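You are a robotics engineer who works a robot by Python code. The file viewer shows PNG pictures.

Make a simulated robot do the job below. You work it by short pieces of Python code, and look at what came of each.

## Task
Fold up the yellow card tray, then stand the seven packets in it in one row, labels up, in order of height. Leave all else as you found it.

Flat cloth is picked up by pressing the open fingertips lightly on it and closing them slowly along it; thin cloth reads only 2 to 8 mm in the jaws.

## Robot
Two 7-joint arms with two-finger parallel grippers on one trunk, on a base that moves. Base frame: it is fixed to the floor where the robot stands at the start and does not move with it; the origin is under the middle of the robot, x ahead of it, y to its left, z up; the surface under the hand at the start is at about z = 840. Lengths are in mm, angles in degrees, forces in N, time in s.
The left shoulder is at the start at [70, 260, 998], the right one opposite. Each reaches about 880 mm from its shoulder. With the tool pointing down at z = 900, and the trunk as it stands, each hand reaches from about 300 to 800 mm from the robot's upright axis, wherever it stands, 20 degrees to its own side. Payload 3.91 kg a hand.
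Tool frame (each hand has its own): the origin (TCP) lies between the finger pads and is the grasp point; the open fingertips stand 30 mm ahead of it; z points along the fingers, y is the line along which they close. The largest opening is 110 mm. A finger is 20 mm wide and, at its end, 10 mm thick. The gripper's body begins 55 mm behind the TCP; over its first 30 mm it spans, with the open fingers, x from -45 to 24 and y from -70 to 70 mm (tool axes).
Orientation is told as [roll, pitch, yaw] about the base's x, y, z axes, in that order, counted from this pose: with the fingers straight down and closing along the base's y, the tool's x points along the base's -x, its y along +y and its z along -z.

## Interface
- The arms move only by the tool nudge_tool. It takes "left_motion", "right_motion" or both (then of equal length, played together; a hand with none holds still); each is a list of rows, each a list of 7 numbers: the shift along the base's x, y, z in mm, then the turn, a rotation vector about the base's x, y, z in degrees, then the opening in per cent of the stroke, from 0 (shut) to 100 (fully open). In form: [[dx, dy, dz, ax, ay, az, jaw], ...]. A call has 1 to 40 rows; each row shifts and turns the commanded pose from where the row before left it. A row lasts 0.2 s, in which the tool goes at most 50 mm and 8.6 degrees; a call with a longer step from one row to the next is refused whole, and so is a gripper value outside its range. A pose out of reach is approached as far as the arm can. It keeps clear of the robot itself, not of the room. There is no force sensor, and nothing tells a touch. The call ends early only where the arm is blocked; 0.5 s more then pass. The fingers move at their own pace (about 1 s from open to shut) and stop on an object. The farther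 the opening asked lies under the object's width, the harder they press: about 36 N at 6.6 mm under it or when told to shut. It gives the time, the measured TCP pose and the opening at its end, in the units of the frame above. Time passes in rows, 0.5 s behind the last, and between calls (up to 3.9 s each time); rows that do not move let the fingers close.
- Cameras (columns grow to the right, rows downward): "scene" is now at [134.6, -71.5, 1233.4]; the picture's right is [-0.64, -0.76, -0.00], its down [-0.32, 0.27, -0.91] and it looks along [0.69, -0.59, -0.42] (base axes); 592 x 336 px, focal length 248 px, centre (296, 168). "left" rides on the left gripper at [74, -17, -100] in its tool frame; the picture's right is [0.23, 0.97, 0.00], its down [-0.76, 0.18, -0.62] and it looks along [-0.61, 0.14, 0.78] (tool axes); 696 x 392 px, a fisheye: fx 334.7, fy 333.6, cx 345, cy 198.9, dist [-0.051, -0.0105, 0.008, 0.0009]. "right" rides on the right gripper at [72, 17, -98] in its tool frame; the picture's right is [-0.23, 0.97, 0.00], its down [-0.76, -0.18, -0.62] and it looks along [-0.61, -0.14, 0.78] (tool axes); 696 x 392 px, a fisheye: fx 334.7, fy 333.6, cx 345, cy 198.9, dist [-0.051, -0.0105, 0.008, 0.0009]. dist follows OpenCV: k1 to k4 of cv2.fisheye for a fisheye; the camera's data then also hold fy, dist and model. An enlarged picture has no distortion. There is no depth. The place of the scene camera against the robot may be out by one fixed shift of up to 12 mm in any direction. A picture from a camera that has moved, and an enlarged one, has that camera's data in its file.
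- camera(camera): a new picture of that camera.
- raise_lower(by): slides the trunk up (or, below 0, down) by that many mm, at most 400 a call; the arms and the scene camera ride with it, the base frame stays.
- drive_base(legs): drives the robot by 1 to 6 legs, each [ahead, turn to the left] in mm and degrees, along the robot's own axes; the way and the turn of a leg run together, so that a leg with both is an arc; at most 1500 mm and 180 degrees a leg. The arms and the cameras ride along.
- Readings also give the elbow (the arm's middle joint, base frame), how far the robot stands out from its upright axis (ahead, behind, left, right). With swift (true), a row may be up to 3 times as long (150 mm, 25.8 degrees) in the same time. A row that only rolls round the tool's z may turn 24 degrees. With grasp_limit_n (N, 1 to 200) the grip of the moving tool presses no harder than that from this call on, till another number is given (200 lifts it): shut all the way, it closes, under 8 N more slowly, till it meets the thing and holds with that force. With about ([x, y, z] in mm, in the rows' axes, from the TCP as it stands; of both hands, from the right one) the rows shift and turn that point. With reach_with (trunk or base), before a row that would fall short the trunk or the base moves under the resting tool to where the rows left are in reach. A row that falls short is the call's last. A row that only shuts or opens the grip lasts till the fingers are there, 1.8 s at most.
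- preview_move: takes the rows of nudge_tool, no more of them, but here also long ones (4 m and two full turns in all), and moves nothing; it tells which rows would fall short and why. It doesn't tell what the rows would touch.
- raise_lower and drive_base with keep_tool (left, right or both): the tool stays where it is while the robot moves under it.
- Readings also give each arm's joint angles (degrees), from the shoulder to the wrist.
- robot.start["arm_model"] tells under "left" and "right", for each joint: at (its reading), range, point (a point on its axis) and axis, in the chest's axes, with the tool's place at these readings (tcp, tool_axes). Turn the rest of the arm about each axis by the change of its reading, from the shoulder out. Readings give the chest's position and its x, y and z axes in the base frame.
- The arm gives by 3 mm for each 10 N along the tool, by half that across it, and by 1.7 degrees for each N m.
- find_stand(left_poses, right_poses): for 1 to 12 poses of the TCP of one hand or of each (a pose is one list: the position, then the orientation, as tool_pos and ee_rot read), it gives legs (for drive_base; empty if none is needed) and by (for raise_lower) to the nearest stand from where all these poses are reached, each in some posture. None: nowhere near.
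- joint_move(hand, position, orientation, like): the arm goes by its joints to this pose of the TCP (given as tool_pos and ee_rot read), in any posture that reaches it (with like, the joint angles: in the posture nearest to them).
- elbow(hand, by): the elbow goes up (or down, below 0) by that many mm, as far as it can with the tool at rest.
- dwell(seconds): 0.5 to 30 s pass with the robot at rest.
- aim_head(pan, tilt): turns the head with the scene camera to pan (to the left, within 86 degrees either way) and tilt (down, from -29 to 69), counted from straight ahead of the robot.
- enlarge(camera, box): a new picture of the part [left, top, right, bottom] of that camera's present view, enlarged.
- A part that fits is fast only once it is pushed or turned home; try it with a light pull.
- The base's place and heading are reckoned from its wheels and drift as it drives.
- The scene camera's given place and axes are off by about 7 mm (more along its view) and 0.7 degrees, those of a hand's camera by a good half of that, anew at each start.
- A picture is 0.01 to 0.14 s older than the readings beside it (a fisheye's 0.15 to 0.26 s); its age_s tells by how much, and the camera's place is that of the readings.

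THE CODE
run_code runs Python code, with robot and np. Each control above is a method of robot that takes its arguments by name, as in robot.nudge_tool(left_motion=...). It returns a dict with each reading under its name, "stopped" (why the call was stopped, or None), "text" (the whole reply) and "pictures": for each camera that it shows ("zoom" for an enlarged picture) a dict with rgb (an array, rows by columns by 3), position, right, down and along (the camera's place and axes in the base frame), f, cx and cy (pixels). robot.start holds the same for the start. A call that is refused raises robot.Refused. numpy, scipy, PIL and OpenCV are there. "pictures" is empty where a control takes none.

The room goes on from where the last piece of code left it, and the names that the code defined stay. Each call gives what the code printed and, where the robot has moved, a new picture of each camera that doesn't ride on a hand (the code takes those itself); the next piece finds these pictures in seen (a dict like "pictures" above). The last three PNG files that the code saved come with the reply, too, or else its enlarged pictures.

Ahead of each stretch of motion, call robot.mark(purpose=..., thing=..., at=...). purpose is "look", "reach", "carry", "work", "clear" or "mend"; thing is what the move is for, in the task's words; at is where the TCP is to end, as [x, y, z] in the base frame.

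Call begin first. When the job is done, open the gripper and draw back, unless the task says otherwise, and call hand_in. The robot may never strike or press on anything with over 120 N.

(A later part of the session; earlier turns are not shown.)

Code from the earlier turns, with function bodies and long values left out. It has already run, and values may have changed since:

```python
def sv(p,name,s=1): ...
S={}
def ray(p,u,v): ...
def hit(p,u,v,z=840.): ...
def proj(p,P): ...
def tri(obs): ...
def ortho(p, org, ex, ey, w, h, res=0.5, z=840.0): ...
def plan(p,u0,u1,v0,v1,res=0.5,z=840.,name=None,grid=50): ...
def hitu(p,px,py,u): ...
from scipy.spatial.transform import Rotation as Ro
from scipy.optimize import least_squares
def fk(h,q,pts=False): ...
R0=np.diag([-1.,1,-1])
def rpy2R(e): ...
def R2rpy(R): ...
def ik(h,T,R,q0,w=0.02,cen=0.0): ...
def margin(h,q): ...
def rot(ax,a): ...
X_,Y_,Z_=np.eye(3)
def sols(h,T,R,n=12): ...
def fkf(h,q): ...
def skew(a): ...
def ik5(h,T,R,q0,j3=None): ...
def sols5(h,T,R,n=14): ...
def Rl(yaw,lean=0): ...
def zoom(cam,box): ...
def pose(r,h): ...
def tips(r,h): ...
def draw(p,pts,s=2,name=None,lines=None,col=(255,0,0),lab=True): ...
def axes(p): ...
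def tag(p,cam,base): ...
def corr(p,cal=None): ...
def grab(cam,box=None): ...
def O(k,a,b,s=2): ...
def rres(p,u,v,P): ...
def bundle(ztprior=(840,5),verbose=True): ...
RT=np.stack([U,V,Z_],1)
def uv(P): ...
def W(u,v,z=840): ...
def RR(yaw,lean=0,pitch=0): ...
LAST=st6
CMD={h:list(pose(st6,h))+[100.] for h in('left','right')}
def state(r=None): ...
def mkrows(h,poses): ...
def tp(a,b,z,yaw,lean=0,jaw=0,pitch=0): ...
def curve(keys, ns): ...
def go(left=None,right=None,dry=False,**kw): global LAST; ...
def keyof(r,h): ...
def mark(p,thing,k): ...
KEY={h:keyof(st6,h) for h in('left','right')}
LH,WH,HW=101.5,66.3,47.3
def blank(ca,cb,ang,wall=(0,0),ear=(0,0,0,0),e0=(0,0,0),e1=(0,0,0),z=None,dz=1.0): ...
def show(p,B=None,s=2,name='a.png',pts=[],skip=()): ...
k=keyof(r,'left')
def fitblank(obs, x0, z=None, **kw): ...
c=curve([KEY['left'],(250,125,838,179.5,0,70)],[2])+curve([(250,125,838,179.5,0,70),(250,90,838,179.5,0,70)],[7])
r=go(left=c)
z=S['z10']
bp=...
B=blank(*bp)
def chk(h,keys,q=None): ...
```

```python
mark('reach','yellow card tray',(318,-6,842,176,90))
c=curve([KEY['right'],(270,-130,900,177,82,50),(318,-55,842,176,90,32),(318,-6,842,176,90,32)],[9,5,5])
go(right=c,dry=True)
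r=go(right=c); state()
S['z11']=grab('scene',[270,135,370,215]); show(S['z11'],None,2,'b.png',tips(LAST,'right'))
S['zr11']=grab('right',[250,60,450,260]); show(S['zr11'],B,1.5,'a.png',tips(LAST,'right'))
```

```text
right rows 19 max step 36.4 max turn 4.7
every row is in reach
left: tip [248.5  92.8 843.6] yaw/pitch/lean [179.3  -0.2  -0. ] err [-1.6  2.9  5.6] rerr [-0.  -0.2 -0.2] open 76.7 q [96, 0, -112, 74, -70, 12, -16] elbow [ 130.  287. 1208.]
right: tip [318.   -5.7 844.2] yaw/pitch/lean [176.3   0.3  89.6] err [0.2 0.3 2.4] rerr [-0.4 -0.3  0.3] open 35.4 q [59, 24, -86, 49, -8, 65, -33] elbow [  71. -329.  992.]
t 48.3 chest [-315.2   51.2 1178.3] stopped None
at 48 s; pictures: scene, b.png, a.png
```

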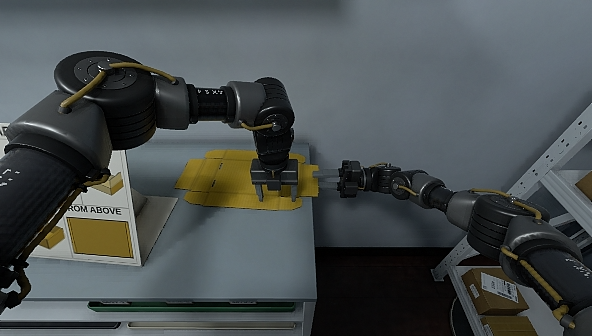

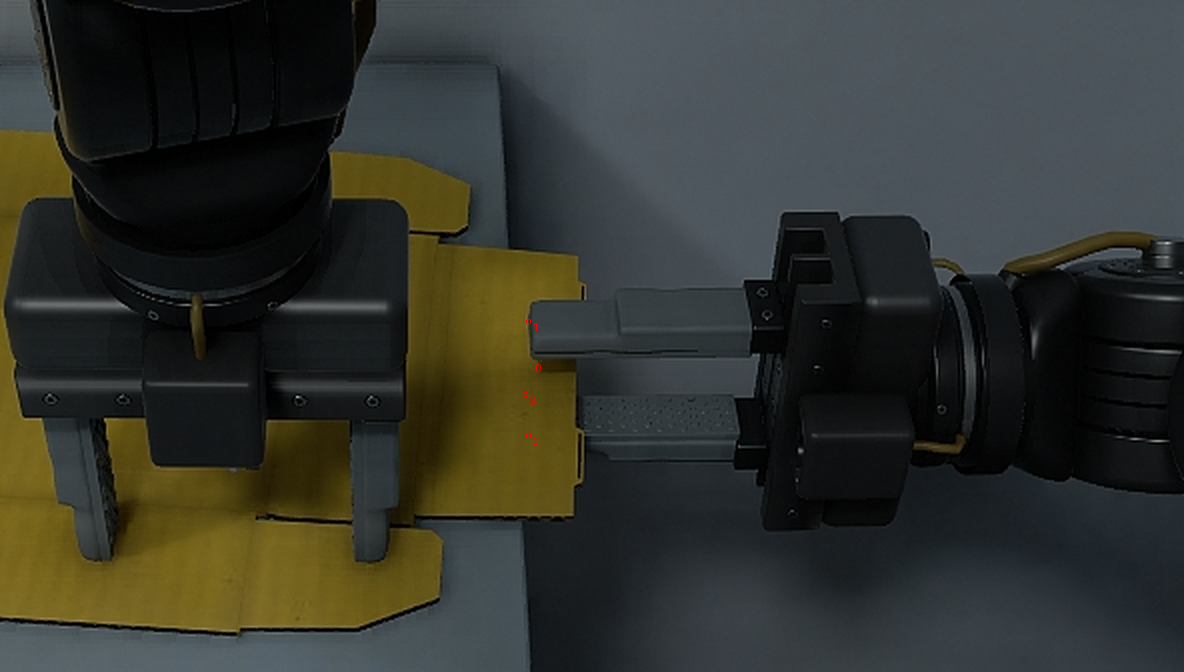

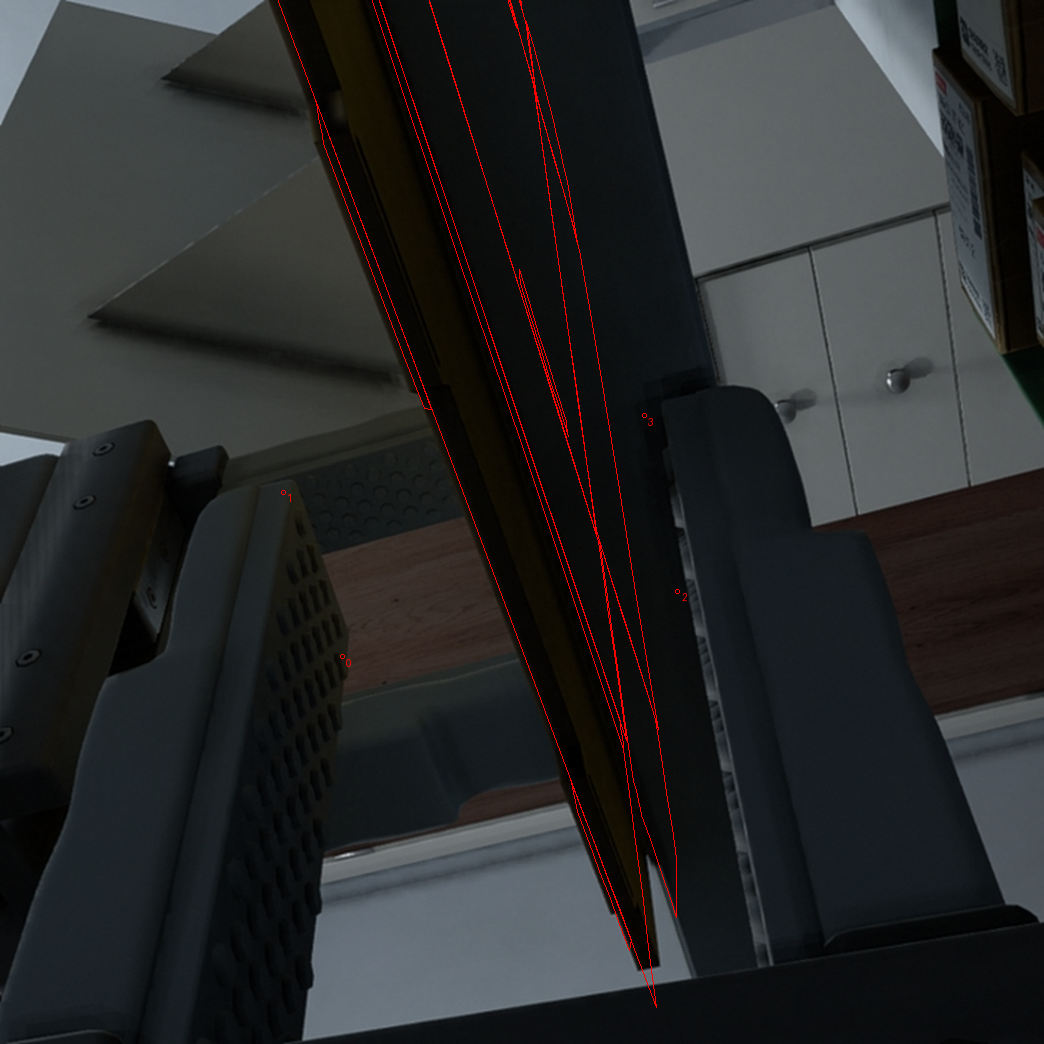

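```python
def carrykey(k,b0,b1):
    d=np.array(k[:2])-b0[:2]; a=np.radians(b1[2]-b0[2]); k=np.array(k,float)
    k[:2]=np.array(b1[:2])+[d[0]*np.cos(a)-d[1]*np.sin(a),d[0]*np.sin(a)+d[1]*np.cos(a)]; return k
mark('reach','yellow card tray',(318,-6,839.5,176,90))
k0=np.array([318,-6,839.5,176,90,0,0.])
go(right=[k0*[1,1,1,1,1,0,0]+[0,0,0,0,0,32,0]]+[k0]*5,grasp_limit_n=20); state()
print(RT.T@RR(176,90))
S['zr12']=grab('right',[250,60,450,260]); show(S['zr12'],B,1.,'a.png',tips(LAST,'right'))
```

```text
left: tip [248.4  92.8 843.6] yaw/pitch/lean [179.3  -0.2  -0. ] err [-1.7  2.8  5.6] rerr [-0.  -0.2 -0.2] open 76.7 q [96, 0, -112, 74, -70, 12, -16] elbow [ 130.  287. 1208.]
right: tip [317.5  -8.7 841.3] yaw/pitch/lean [176.9  -0.1  89.9] err [-0.5 -2.7  1.9] rerr [-0.1 -0.9 -0.1] open 2.8 q [58, 24, -86, 49, -7, 64, -33] elbow [  66. -329.  990.]
t 51.0 chest [-315.3   51.1 1178.2] stopped None
[[ 1.  -0.1 -0. ]
 [-0.  -0.   1. ]
 [-0.1 -1.  -0. ]]
at 51 s; pictures: scene, a.png
```

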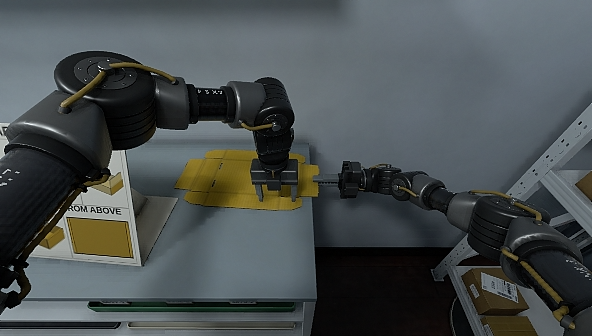

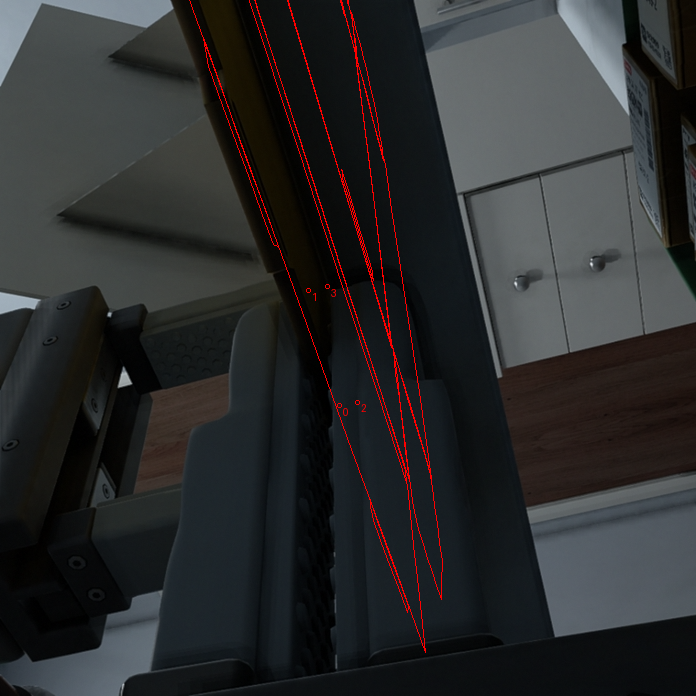

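```python
k0=np.array([318,-8,839.5,180,90,0,0.])
def ck(b1): k=carrykey(k0,bp,b1); k[6]=b1[2]-bp[2]; return k
mark('carry','yellow card tray',ck([190,30,0]))
L=curve([KEY['left'],(250,93,880,182,0,60),(220,100,895,225,0,40),(190,70,865,270,0,33)],[4,10,10])
Rr=[k0]*3+curve([k0,ck([325,130,-3.5]),ck([255,65,-1.5]),ck([190,30,0])],[6,7,8])
go(left=L,right=Rr,dry=True)
r=go(left=L,right=Rr); state()
S['z13']=grab('scene',[200,170,440,300]); show(S['z13'],blank(190,30,0,dz=2),2,'b.png',tips(LAST,'left'))
S['l13']=grab('left'); show(S['l13'],None,1.5,'a.png')
```

```text
left rows 24 max step 13.4 max turn 5.4
right rows 24 max step 14.9 max turn 4.0
every row is in reach
left: tip [189.4  72.  866. ] yaw/pitch/lean [-89.9  -0.1   0.3] err [-0.7  1.8  1. ] rerr [ 0.3 -0.1  0.1] open 36.7 q [100, 0, -110, 90, -70, 10, 89] elbow [ 126.  287. 1230.]
right: tip [ 188.9 -161.1  839.7] yaw/pitch/lean [-180.     4.2   89.9] err [ 1.4 -1.5  0.3] rerr [-0.1 -0.  -0.1] open 2.0 q [54, 52, -90, 76, -5, 68, -41] elbow [ -23. -483. 1019.]
t 56.3 chest [-312.1   51.1 1175.9] stopped None
at 56 s; pictures: scene, b.png, a.png
```

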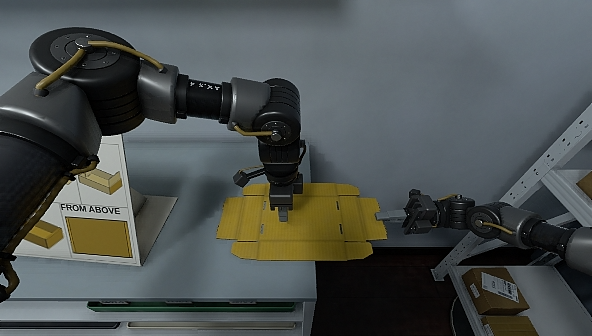

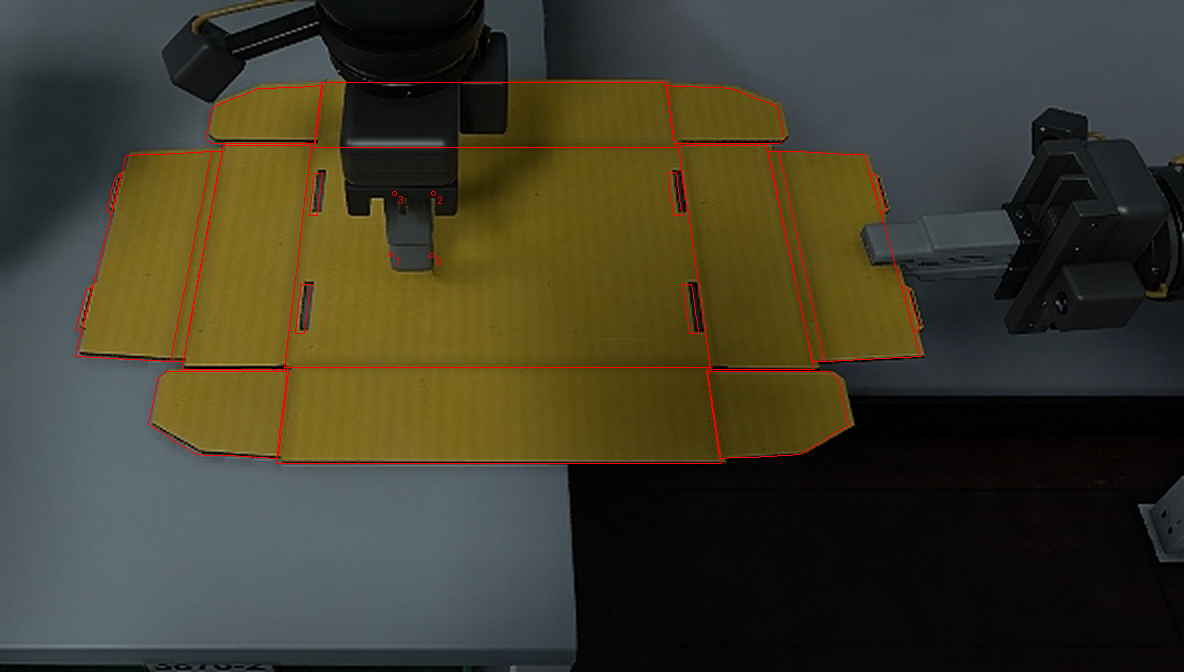

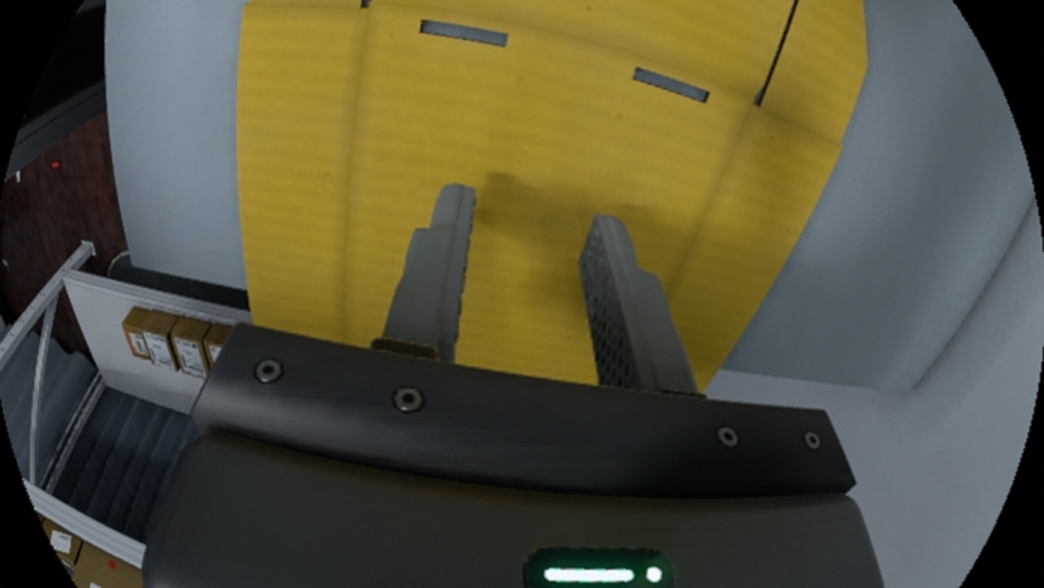

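```python
def keyR(tip,R,jaw,yawref=180):
    e=Ro.from_matrix(R@R0.T).as_euler('zyx',degrees=True)   # R in table axes
    y=e[0]+360*np.round((yawref-e[0])/360)
    return np.array([*tip,y,e[2],jaw,e[1]])
BC=np.array([190.,29.]); ZH=842.
def wallkey(sy,s,h,b=-45,tilt=30,lean=12):
    # sy=-1 near wall, +1 far wall; (s,h): the working pad's tip edge, outward and up from the crease
    R=rot(Y_,sy*tilt)@rot(X_,lean)@rot(Z_,90)@R0
    P=np.array([BC[0]+sy*(WH+s),b,ZH+h])
    return keyR(P+R[:,1]*55*sy,R,100,90)
def wallpt(th,tilt=30,r=33,e0=28,t=1.5):
    a=np.radians(th); d=np.array([np.cos(a),np.sin(a)]); n=np.array([np.sin(a),-np.cos(a)]); f=np.array([np.sin(np.radians(tilt)),np.cos(np.radians(tilt))])
    if th<90-tilt: return d*HW+n*t-f*(e0+(HW-r-e0)*th/(90-tilt))
    return d*r+n*t
for th in (0,20,40,60,90,115): print(th,wallpt(th),wallkey(-1,*wallpt(th)))
mark('work','yellow card tray',(190,66,837,270))
go(left=curve([KEY['left'],(190,66,837,270,0,33)],[5]))
mark('reach','yellow card tray',wallkey(-1,36,-35))
k=KEY['right'].copy(); k1=k.copy(); k1[5]=22; k2=k1.copy(); k2[1]-=35; k2[5]=30
Rr=[k1]+curve([k1,k2,(165,-175,925,150,62,70,-8),wallkey(-1,75,45,b=-65),wallkey(-1,36,-35)],[3,8,13,6])
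go(right=Rr,dry=True)
r=go(right=Rr); state()
S['z14']=grab('scene',[200,150,440,310]); show(S['z14'],blank(190,29,0,dz=2),2,'b.png',tips(LAST,'right'))
S['r14']=grab('right'); show(S['r14'],None,1.5,'a.png')
```

```text
0 [ 33.3 -25.7] [138.  -45.  843.8  96.8  13.8 100.  -29.3]
20 [33.2 -5.5] [138.1 -45.  864.   96.8  13.8 100.  -29.3]
40 [27.8 12.9] [143.6 -45.  882.4  96.8  13.8 100.  -29.3]
60 [17.8 27.8] [153.5 -45.  897.3  96.8  13.8 100.  -29.3]
90 [ 1.5 33. ] [169.8 -45.  902.5  96.8  13.8 100.  -29.3]
115 [-12.6  30.5] [183.9 -45.  900.   96.8  13.8 100.  -29.3]
right rows 31 max step 20.4 max turn 6.9
right hand would fall short: row 20, 21, 22, 23, 24 (row 20: joint 4 at its end (1 is at the shoulder); short by 11.0 mm and 4.0 degrees; another posture of the arm reaches the last pose; with reach_with the robot looks for a place from which the rows are in reach)
left: tip [188.3  65.8 842.1] yaw/pitch/lean [-90.   -0.1   0.4] err [-1.7 -0.5  5.1] rerr [ 0.4 -0.1  0. ] open 36.7 q [98, -1, -112, 88, -69, 9, 88] elbow [ 128.  278. 1219.]
right: tip [ 119.6 -113.8  921.6] yaw/pitch/lean [113.5 -22.8  28.9] err [-12.7 -75.9  85.9] rerr [ 7.7  0.5 16.3] open 103.2 q [96, 51, -101, 144, -54, -27, 67] elbow [  24. -480. 1196.]
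t 63.5 chest [-314.3   51.5 1176.9] stopped None
at 64 s; pictures: scene, b.png, a.png
```

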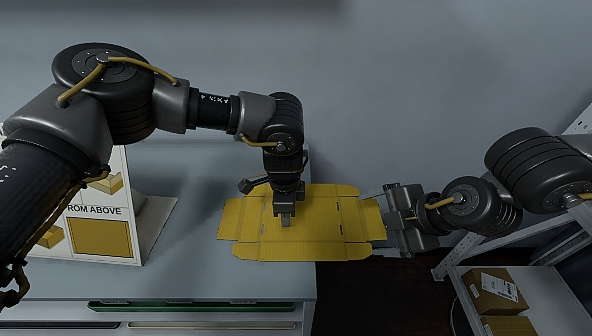

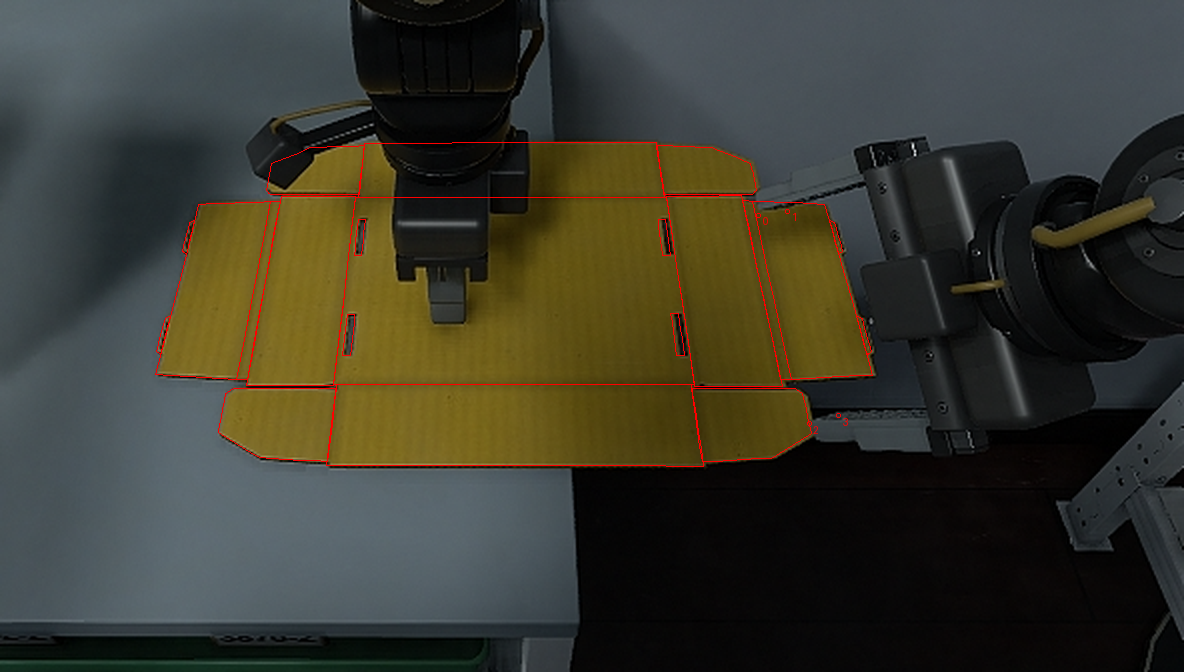

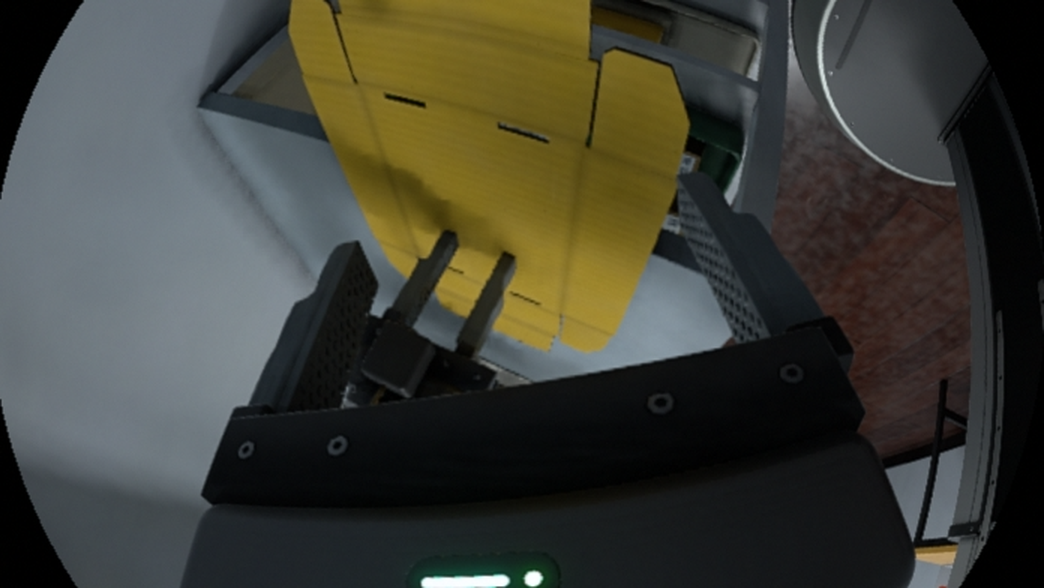

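```python
print(r['text'])
def resync(h):
    CMD[h]=list(pose(LAST,h))+[CMD[h][2]]; k=keyof(LAST,h); k[3]+=360*np.round((KEY[h][3]-k[3])/360); KEY[h]=k
resync('right'); print(KEY['right'])
_go=go
def go(left=None,right=None,dry=False,**kw):
    P={h:[tp(*k) for k in ks] for h,ks in(('left',left),('right',right)) if ks is not None}
    n=max(len(p) for p in P.values())
    for h in P: P[h]+= [P[h][-1]]*(n-len(P[h]))
    rows={h:mkrows(h,P[h]) for h in P}
    for h in rows:
        for x in rows[h]: x[6]=float(np.clip(x[6],0,100))
    t=robot.preview_move(**{h+'_motion':rows[h][:40] for h in rows})['text']
    if dry: return _go(left,right,dry=True)
    if 'every row is in reach' not in t: raise RuntimeError(t)
    r=_go(left,right,**kw)
    if 'short' in r['text']: print(r['text']); raise RuntimeError('short')
    return r
for tilt in (30,25):
    Rr=curve([KEY['right'],wallkey(-1,62,20,b=-62,tilt=tilt),wallkey(-1,38,-35,tilt=tilt)],[6,5])+[wallkey(-1,*wallpt(t,tilt),tilt=tilt) for t in np.linspace(0,120,14)]
    go(right=Rr,dry=True)
```

```text
time_s: 63.5
left_tool_pos: [528.2, -727.1, 872.1]
left_ee_rot: [0.1, 0.4, -108.4]
left_opening: 36.7
left_joint angles: [98.0, -1.4, -111.7, 87.9, -68.7, 8.7, 88.4]
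left_elbow: [538.3, -506.9, 1218.9]
right_tool_pos: [391.1, -884.5, 945.8]
right_ee_rot: [-32.0, -17.9, 94.3]
right_opening: 103.2
right_joint angles: [95.8, 51.3, -101.3, 143.8, -54.4, -26.9, 67.3]
right_elbow: [200.2, -1192.7, 1195.9]
right hand out of reach, approached as far as the arm can: row 20 (row 20: joint 4 at its end (1 is at the shoulder); short by 12.0 mm and 4.0 degrees)
right joints allow a turn about the tool's z of: [100.0, -240.0]
trunk travel left (down, up): [-687.0, 253.0]
robot x, y, heading: [45.2, -582.7, -17.6]
stands out: [559.0, 284.0, 324.0, 607.0]
chest position: [47.0, -581.6, 1176.9]
chest axes: [[0.953, -0.3029, 0.0009], [0.3029, 0.953, -0.0002], [-0.0008, 0.0005, 1.0]]
head pan, tilt: [0.0, 45.0]
[ 119.6 -113.8  921.6  113.5   28.9   93.8  -22.8]
right rows 25 max step 15.3 max turn 4.7
right hand would fall short: row 2, 4 (row 2: joint 3, 4 at its end (1 is at the shoulder); short by 13.0 mm and 4.0 degrees; another posture of the arm reaches the last pose; with reach_with the robot looks for a place from which the rows are in reach)
right rows 25 max step 15.0 max turn 4.7
every row is in reach
at 64 s; pictures: scene
```

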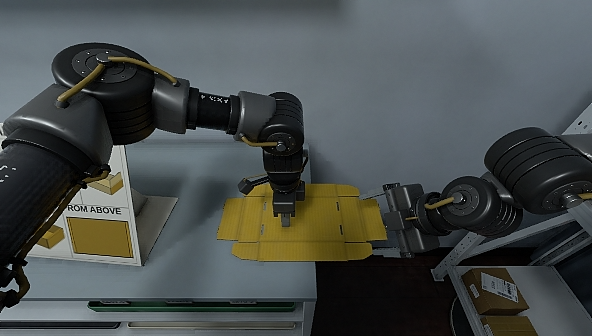

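```python
TL=25
mark('reach','yellow card tray',wallkey(-1,39,-35,tilt=TL))
r=go(right=curve([KEY['right'],wallkey(-1,64,20,b=-62,tilt=TL),wallkey(-1,41,-35,tilt=TL)],[5,5])); state()
S['z15']=grab('scene',[220,160,420,300]); show(S['z15'],blank(190,29,0,dz=2),2,'b.png',tips(LAST,'right'))
S['r15']=grab('right',[300,20,600,300]); show(S['r15'],blank(190,29,0,dz=2),1.5,'a.png',tips(LAST,'right'))
```

```text
left: tip [189.3  64.8 843.9] yaw/pitch/lean [-90.   -0.1   0.2] err [-0.7 -1.3  6.9] rerr [ 0.2 -0.1  0. ] open 36.7 q [98, -1, -112, 88, -69, 9, 88] elbow [ 126.  277. 1219.]
right: tip [133.  -46.2 830.9] yaw/pitch/lean [ 95.8 -24.1  13.5] err [ 0.6 -1.4  0.7] rerr [0.2 0.2 0.3] open 108.2 q [102, 14, -128, 132, -51, -40, 106] elbow [ 129. -271. 1235.]
t 66.2 chest [-314.7   50.6 1176.8] stopped None
at 66 s; pictures: scene, b.png, a.png
```

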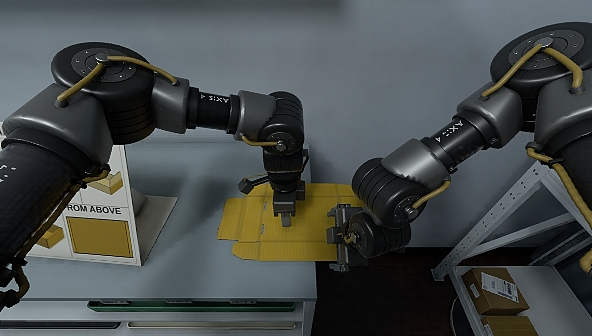

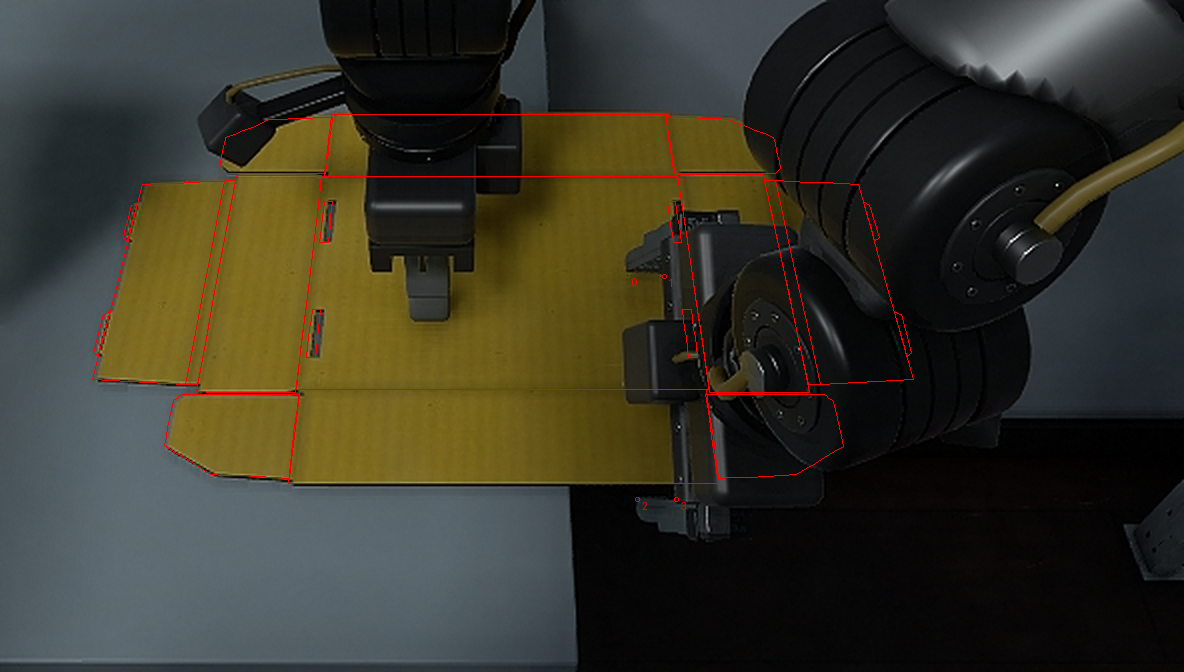

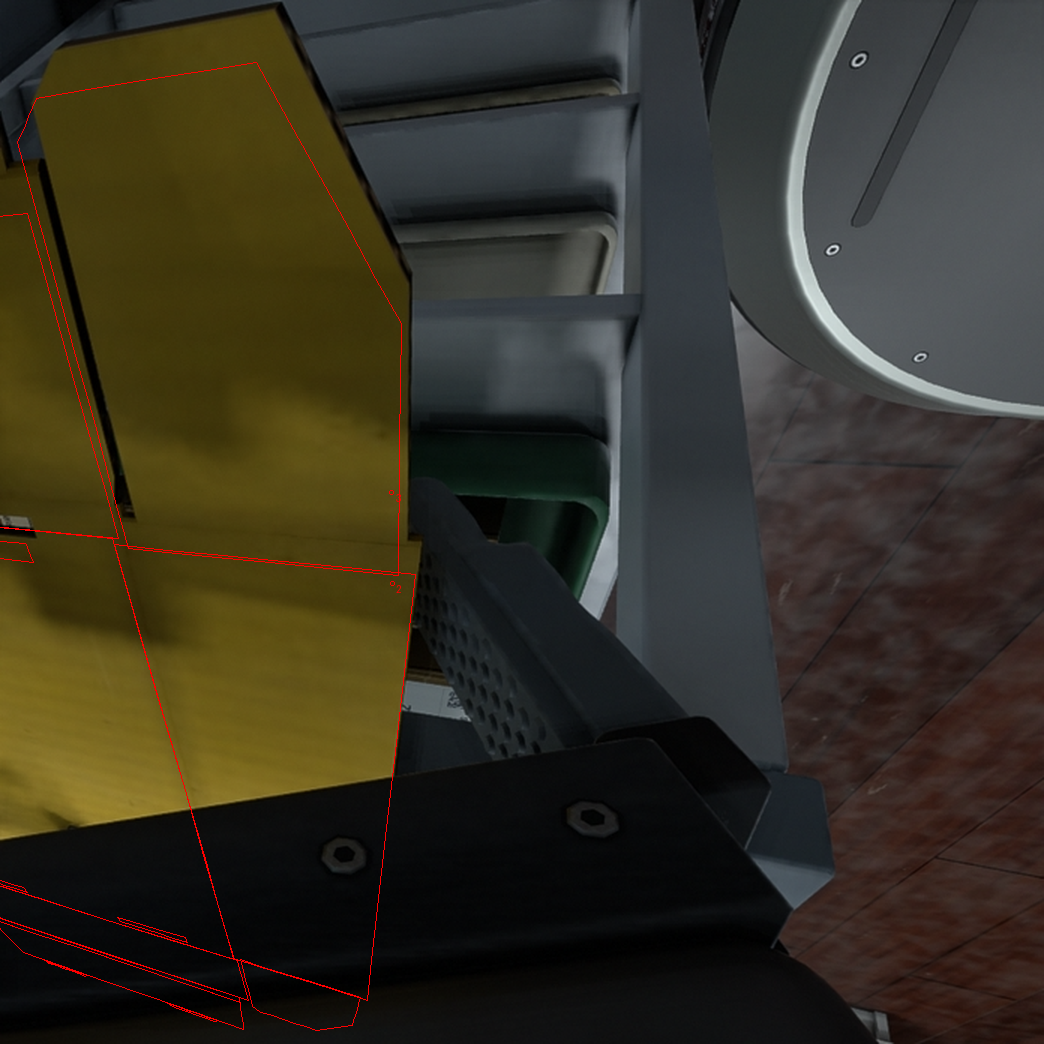

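```python
def wk(sy,t,**k): return wallkey(sy,*wallpt(t,TL),tilt=TL,**k)
mark('work','yellow card tray',wk(-1,118))
r=go(right=curve([KEY['right'],wk(-1,0)],[2])+[wk(-1,t) for t in np.linspace(0,118,15)[1:]]); state()
S['z16']=grab('scene',[220,160,420,300]); show(S['z16'],blank(190,28,0,wall=(118,0),dz=2),2,'b.png',tips(LAST,'right'))
S['l16']=grab('left',[130,0,430,300]); show(S['l16'],blank(190,28,0,wall=(118,0),dz=2),1.5,'a.png',tips(LAST,'left'))
```

```text
left: tip [190.7  65.  843.3] yaw/pitch/lean [-90.   -0.5   0.2] err [ 0.5 -1.1  6.3] rerr [ 0.2 -0.5  0. ] open 35.8 q [98, -1, -112, 88, -69, 9, 88] elbow [ 129.  280. 1219.]
right: tip [186.1 -46.4 897. ] yaw/pitch/lean [ 96.  -23.4  13.4] err [-1.1 -1.5  2.1] rerr [0.1 0.9 0.7] open 109.0 q [110, 20, -122, 126, -51, -24, 98] elbow [ 109. -306. 1289.]
t 69.8 chest [-314.7   50.2 1176.8] stopped None
at 70 s; pictures: scene, b.png, a.png
```

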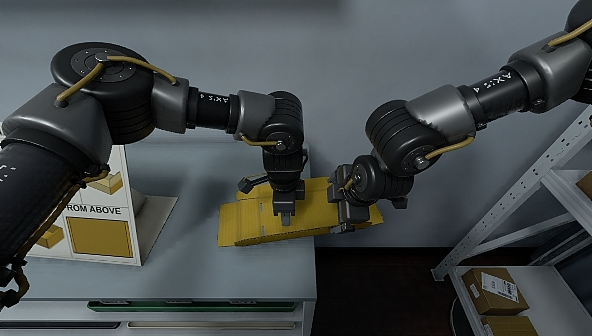

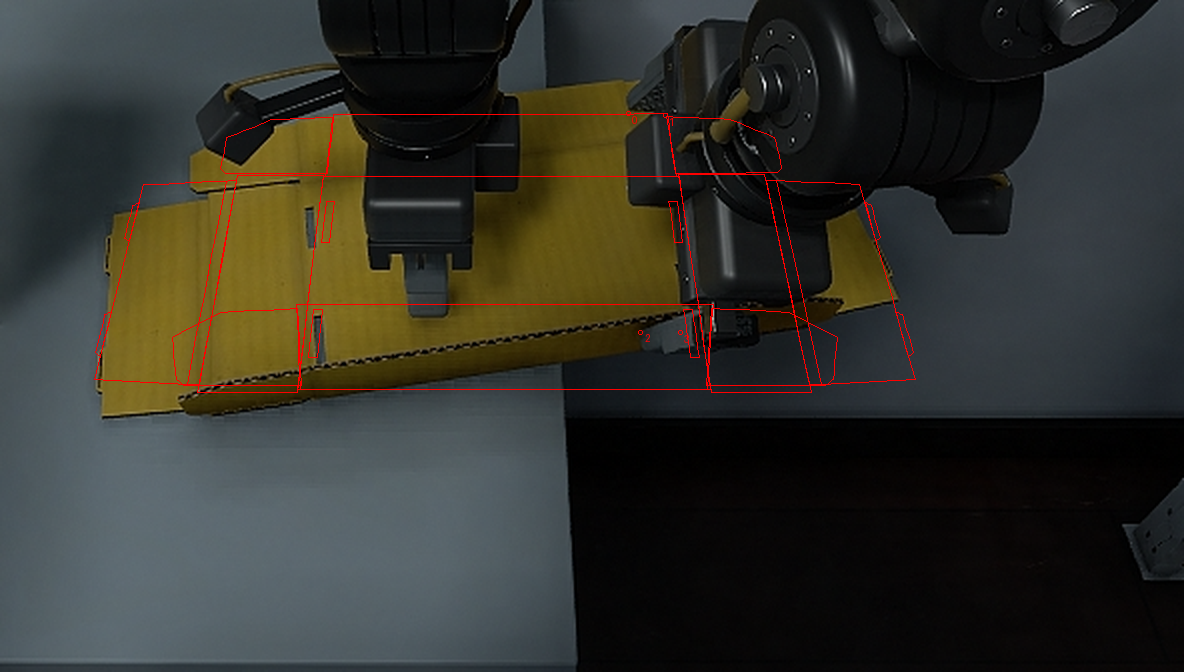

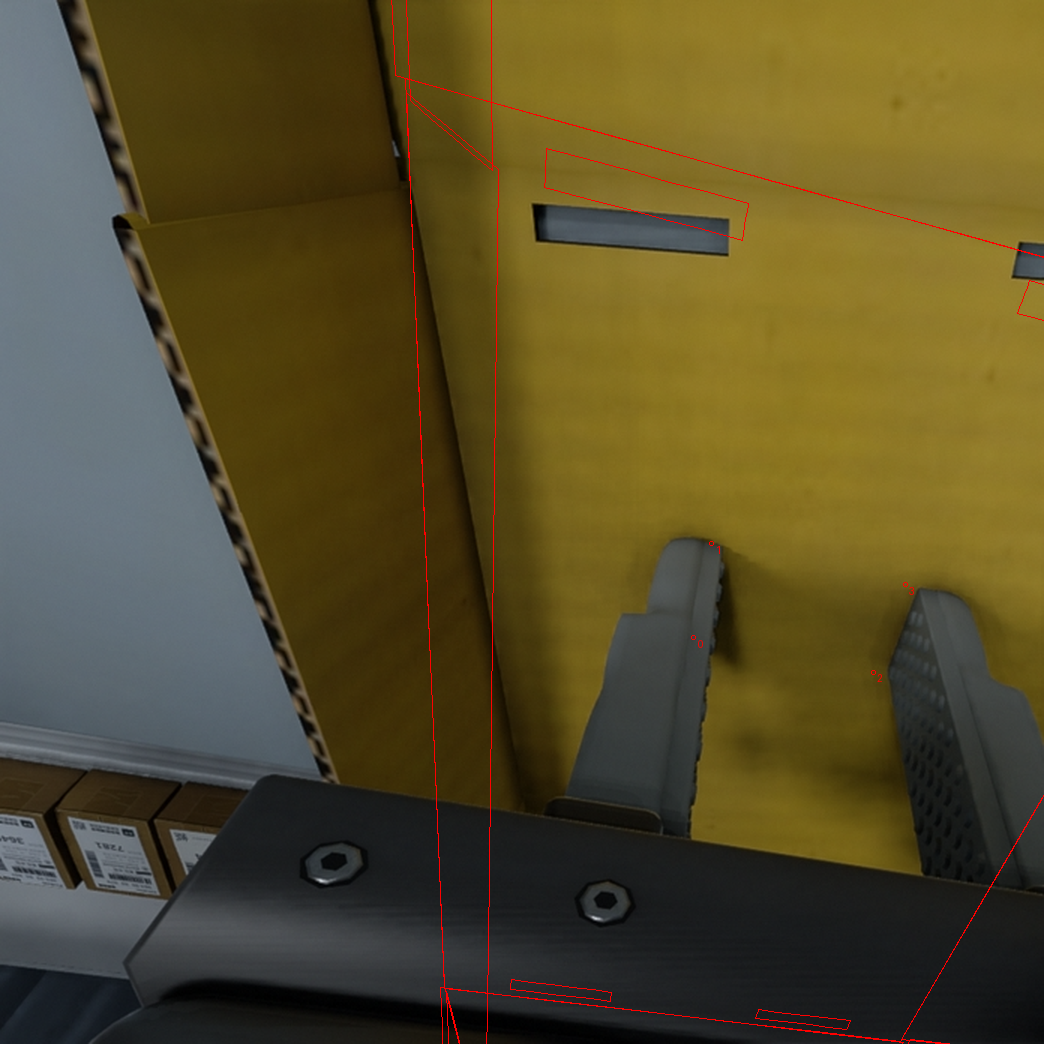

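```python
def fitb(obs,x0,mk,dz=2):
    # mk(x)->kwargs for blank
    def f(x):
        B=blank(*x[:3],dz=dz,**mk(x[3:])); return np.concatenate([rres(corr(p),u,v,B[k][i]) for p,u,v,k,i in obs])
    s=least_squares(f,x0); print('blank',s.x,'max res',np.abs(s.fun).max().round(1)); return s.x
z=S['z16']; l=S['l16']
ob=[(z,103/2,416/2,'end12',3),(z,114/2,213/2,'end12',2),(z,899/2,297/2,'end02',3),(z,303/2,372/2,'wall0',3),(z,305/2,207/2,'slot-11',2)]
x=fitb(ob,[195,28,10,75],lambda y:dict(wall=(y[0],0)))
ob2=[(l,532/1.5,203/1.5,'slot-1-1',2),(l,729/1.5,219/1.5,'slot-1-1',1),(l,729/1.5,255/1.5,'slot-1-1',0),(l,536/1.5,241/1.5,'slot-1-1',3),(l,140/1.5,229/1.5,'wall0',3),(l,1019/1.5,242/1.5,'slot-11',1)]
x2=fitb(ob2,[195,28,10,75],lambda y:dict(wall=(y[0],0)))
show(z,blank(*x[:3],wall=(x[3],0),dz=2),2,'b.png')
S['zr16']=grab('right',[200,0,600,300]); show(S['zr16'],blank(*x[:3],wall=(x[3],0),dz=2),1.5,'a.png')
```

```text
blank [203.1  32.8   9.3  73.5] max res 1.7
blank [203.7  30.4   9.5  82.5] max res 0.7
at 70 s; pictures: b.png, a.png
```

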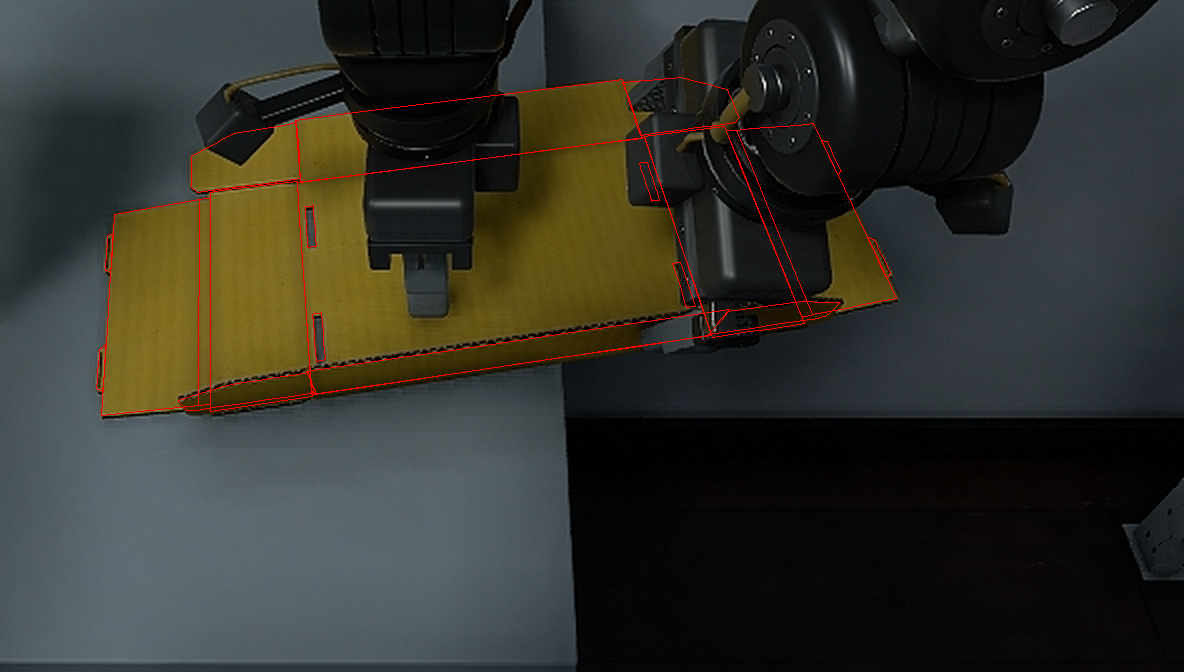

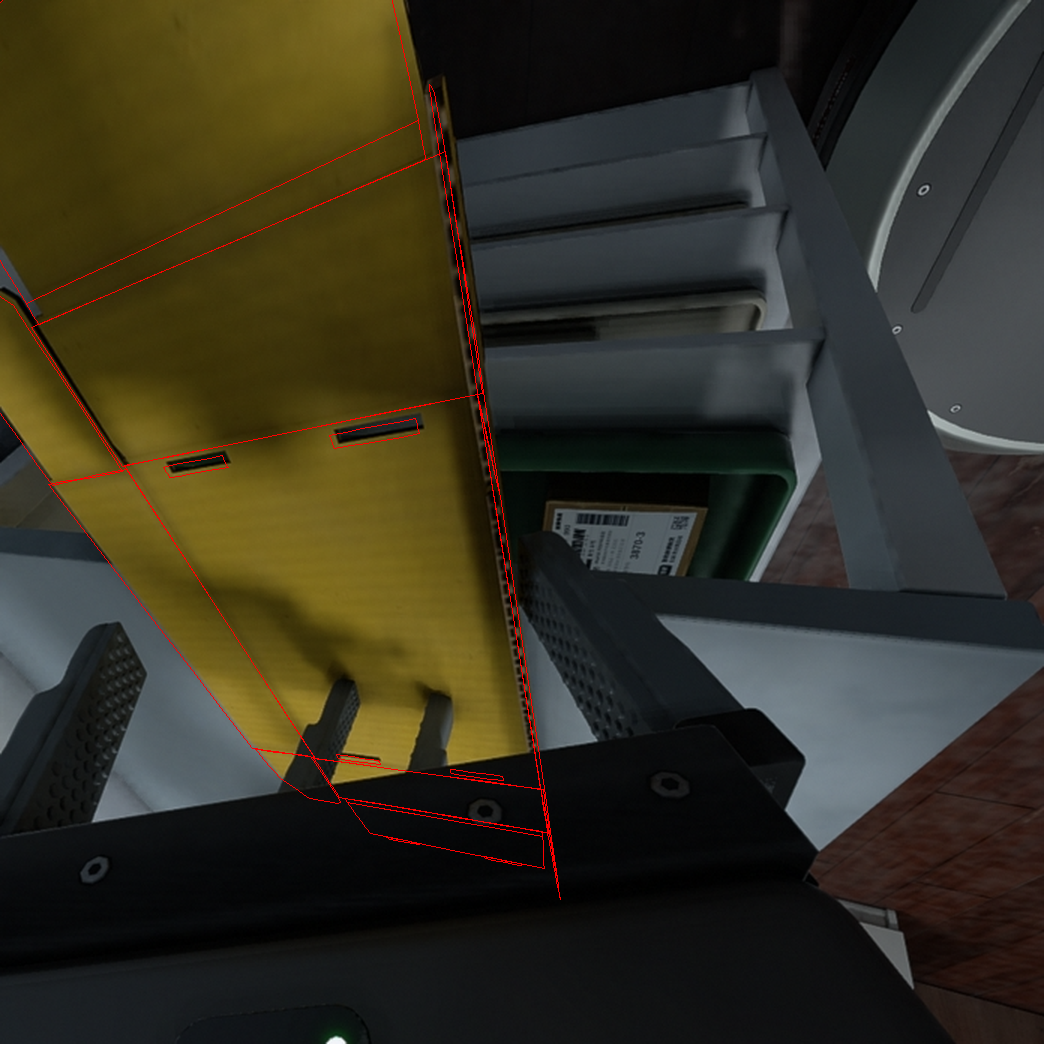

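```python
BP=np.array([203.3,31.5,9.4])
def Rb(): return rot(Z_,BP[2])
def loc2t(X,Y,h): return np.array([BP[0],BP[1],ZH])+Rb()@np.array([Y,-X,h])
def t2loc(P): d=Rb().T@(np.array(P)-[BP[0],BP[1],ZH]); return np.array([-d[1],d[0],d[2]])
def wallkey(sy,s,h,X=70,tilt=25,lean=12):
    R=Rb()@rot(Y_,sy*tilt)@rot(X_,lean)@rot(Z_,90)@R0
    return keyR(loc2t(X,sy*(WH+s),h)+R[:,1]*55*sy,R,100,90)
def wk(sy,t,r=33,tilt=25,**k): return wallkey(sy,*wallpt(t,tilt,r),tilt=tilt,**k)
print(t2loc(uv(tips(LAST,'right')[2:].mean(0))),t2loc(uv(tips(LAST,'left').mean(0))))
mark('work','yellow card tray',wk(-1,118,36))
kl=KEY['left'].copy(); kl[2]=831
Rr=[KEY['right']]*3+curve([KEY['right'],wk(-1,90,34,X=70),wk(-1,104,35,X=70),wk(-1,118,36,X=70)],[3,3,3])
r=go(left=curve([KEY['left'],kl],[3]),right=Rr); state()
S['z17']=grab('scene',[220,160,420,300]); show(S['z17'],blank(*BP,wall=(118,0),dz=2),2,'b.png',tips(LAST,'right'))
S['l17']=grab('left',[130,0,430,300]); show(S['l17'],blank(*BP,wall=(118,0),dz=2),1.5,'a.png',tips(LAST,'left'))
```

```text
[ 66.4 -78.8  32.8] [-35.1  -6.9   1.3]
left: tip [190.8  64.8 843.1] yaw/pitch/lean [-89.7  -0.4   0.1] err [ 0.6 -1.2 12.1] rerr [ 0.1 -0.4  0.3] open 35.9 q [98, -1, -112, 88, -69, 9, 88] elbow [ 131.  282. 1217.]
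right: tip [211.2 -38.9 899.2] yaw/pitch/lean [105.5 -21.2  17.2] err [-2.2 -1.3  1.6] rerr [0.1 0.7 0.3] open 109.0 q [109, 23, -121, 120, -46, -18, 80] elbow [ 106. -323. 1281.]
t 72.5 chest [-315.4   51.1 1176.5] stopped None
at 73 s; pictures: scene, b.png, a.png
```

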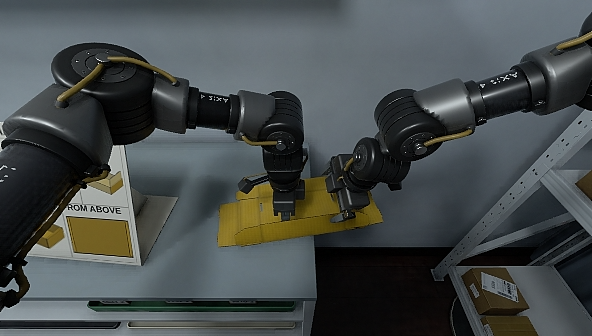

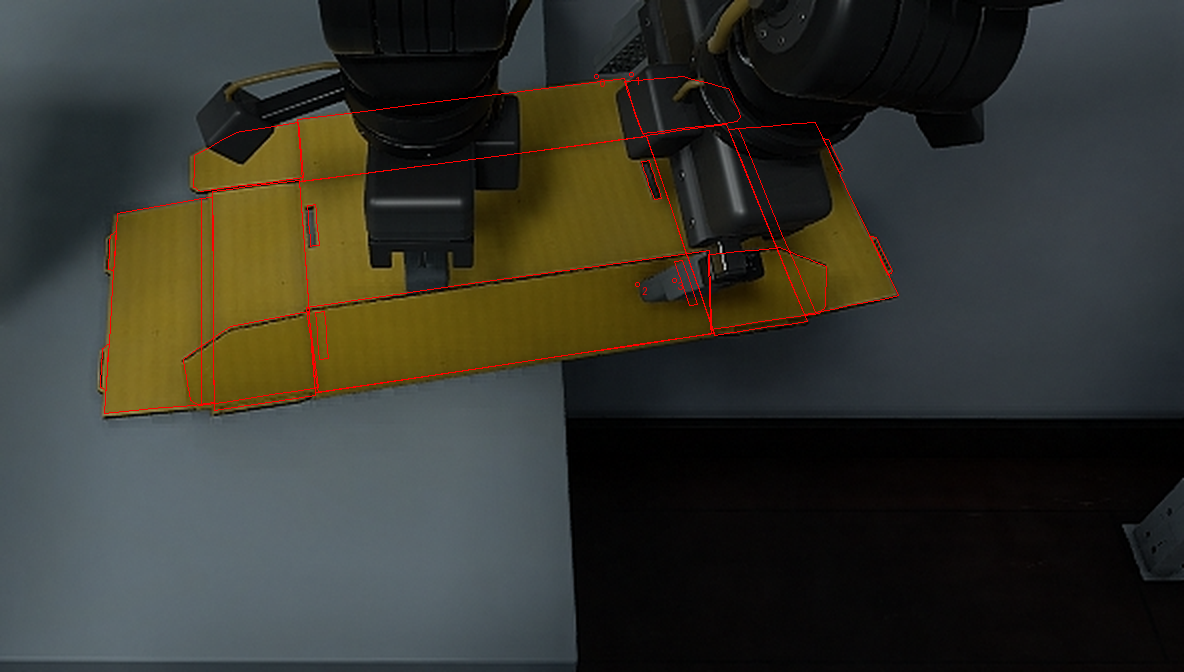

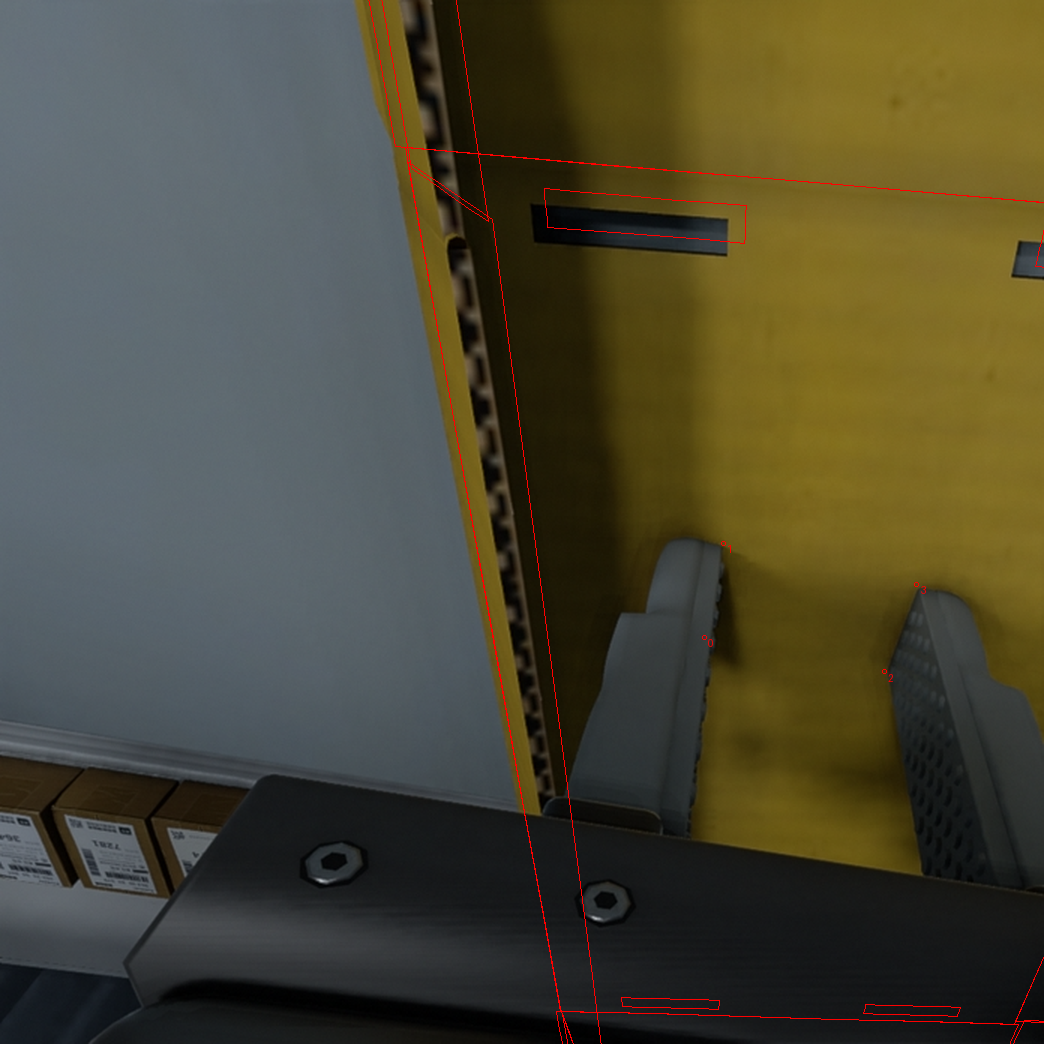

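```python
mark('clear','yellow card tray',wk(-1,70,38))
r=go(right=curve([KEY['right'],wk(-1,95,37),wk(-1,70,38)],[3,3])); state()
S['z18']=grab('scene',[220,160,420,300]); show(S['z18'],blank(*BP,wall=(90,0),dz=2),2,'b.png',tips(LAST,'right'))
S['l18']=grab('left',[130,0,430,300]); show(S['l18'],blank(*BP,wall=(90,0),dz=2),1.5,'a.png',tips(LAST,'left'))
```

```text
left: tip [190.6  64.8 843.1] yaw/pitch/lean [-89.9  -0.2   0.1] err [ 0.5 -1.3 12.1] rerr [ 0.1 -0.2  0.1] open 35.9 q [98, -1, -112, 88, -69, 9, 88] elbow [ 131.  282. 1217.]
right: tip [185.1 -44.2 900.9] yaw/pitch/lean [105.6 -21.7  17.1] err [ 0.9 -1.6  0.5] rerr [-0.   0.2  0.2] open 108.6 q [110, 23, -121, 126, -48, -22, 85] elbow [ 101. -327. 1286.]
t 74.2 chest [-314.9   51.1 1176.5] stopped None
at 74 s; pictures: scene, b.png, a.png
```

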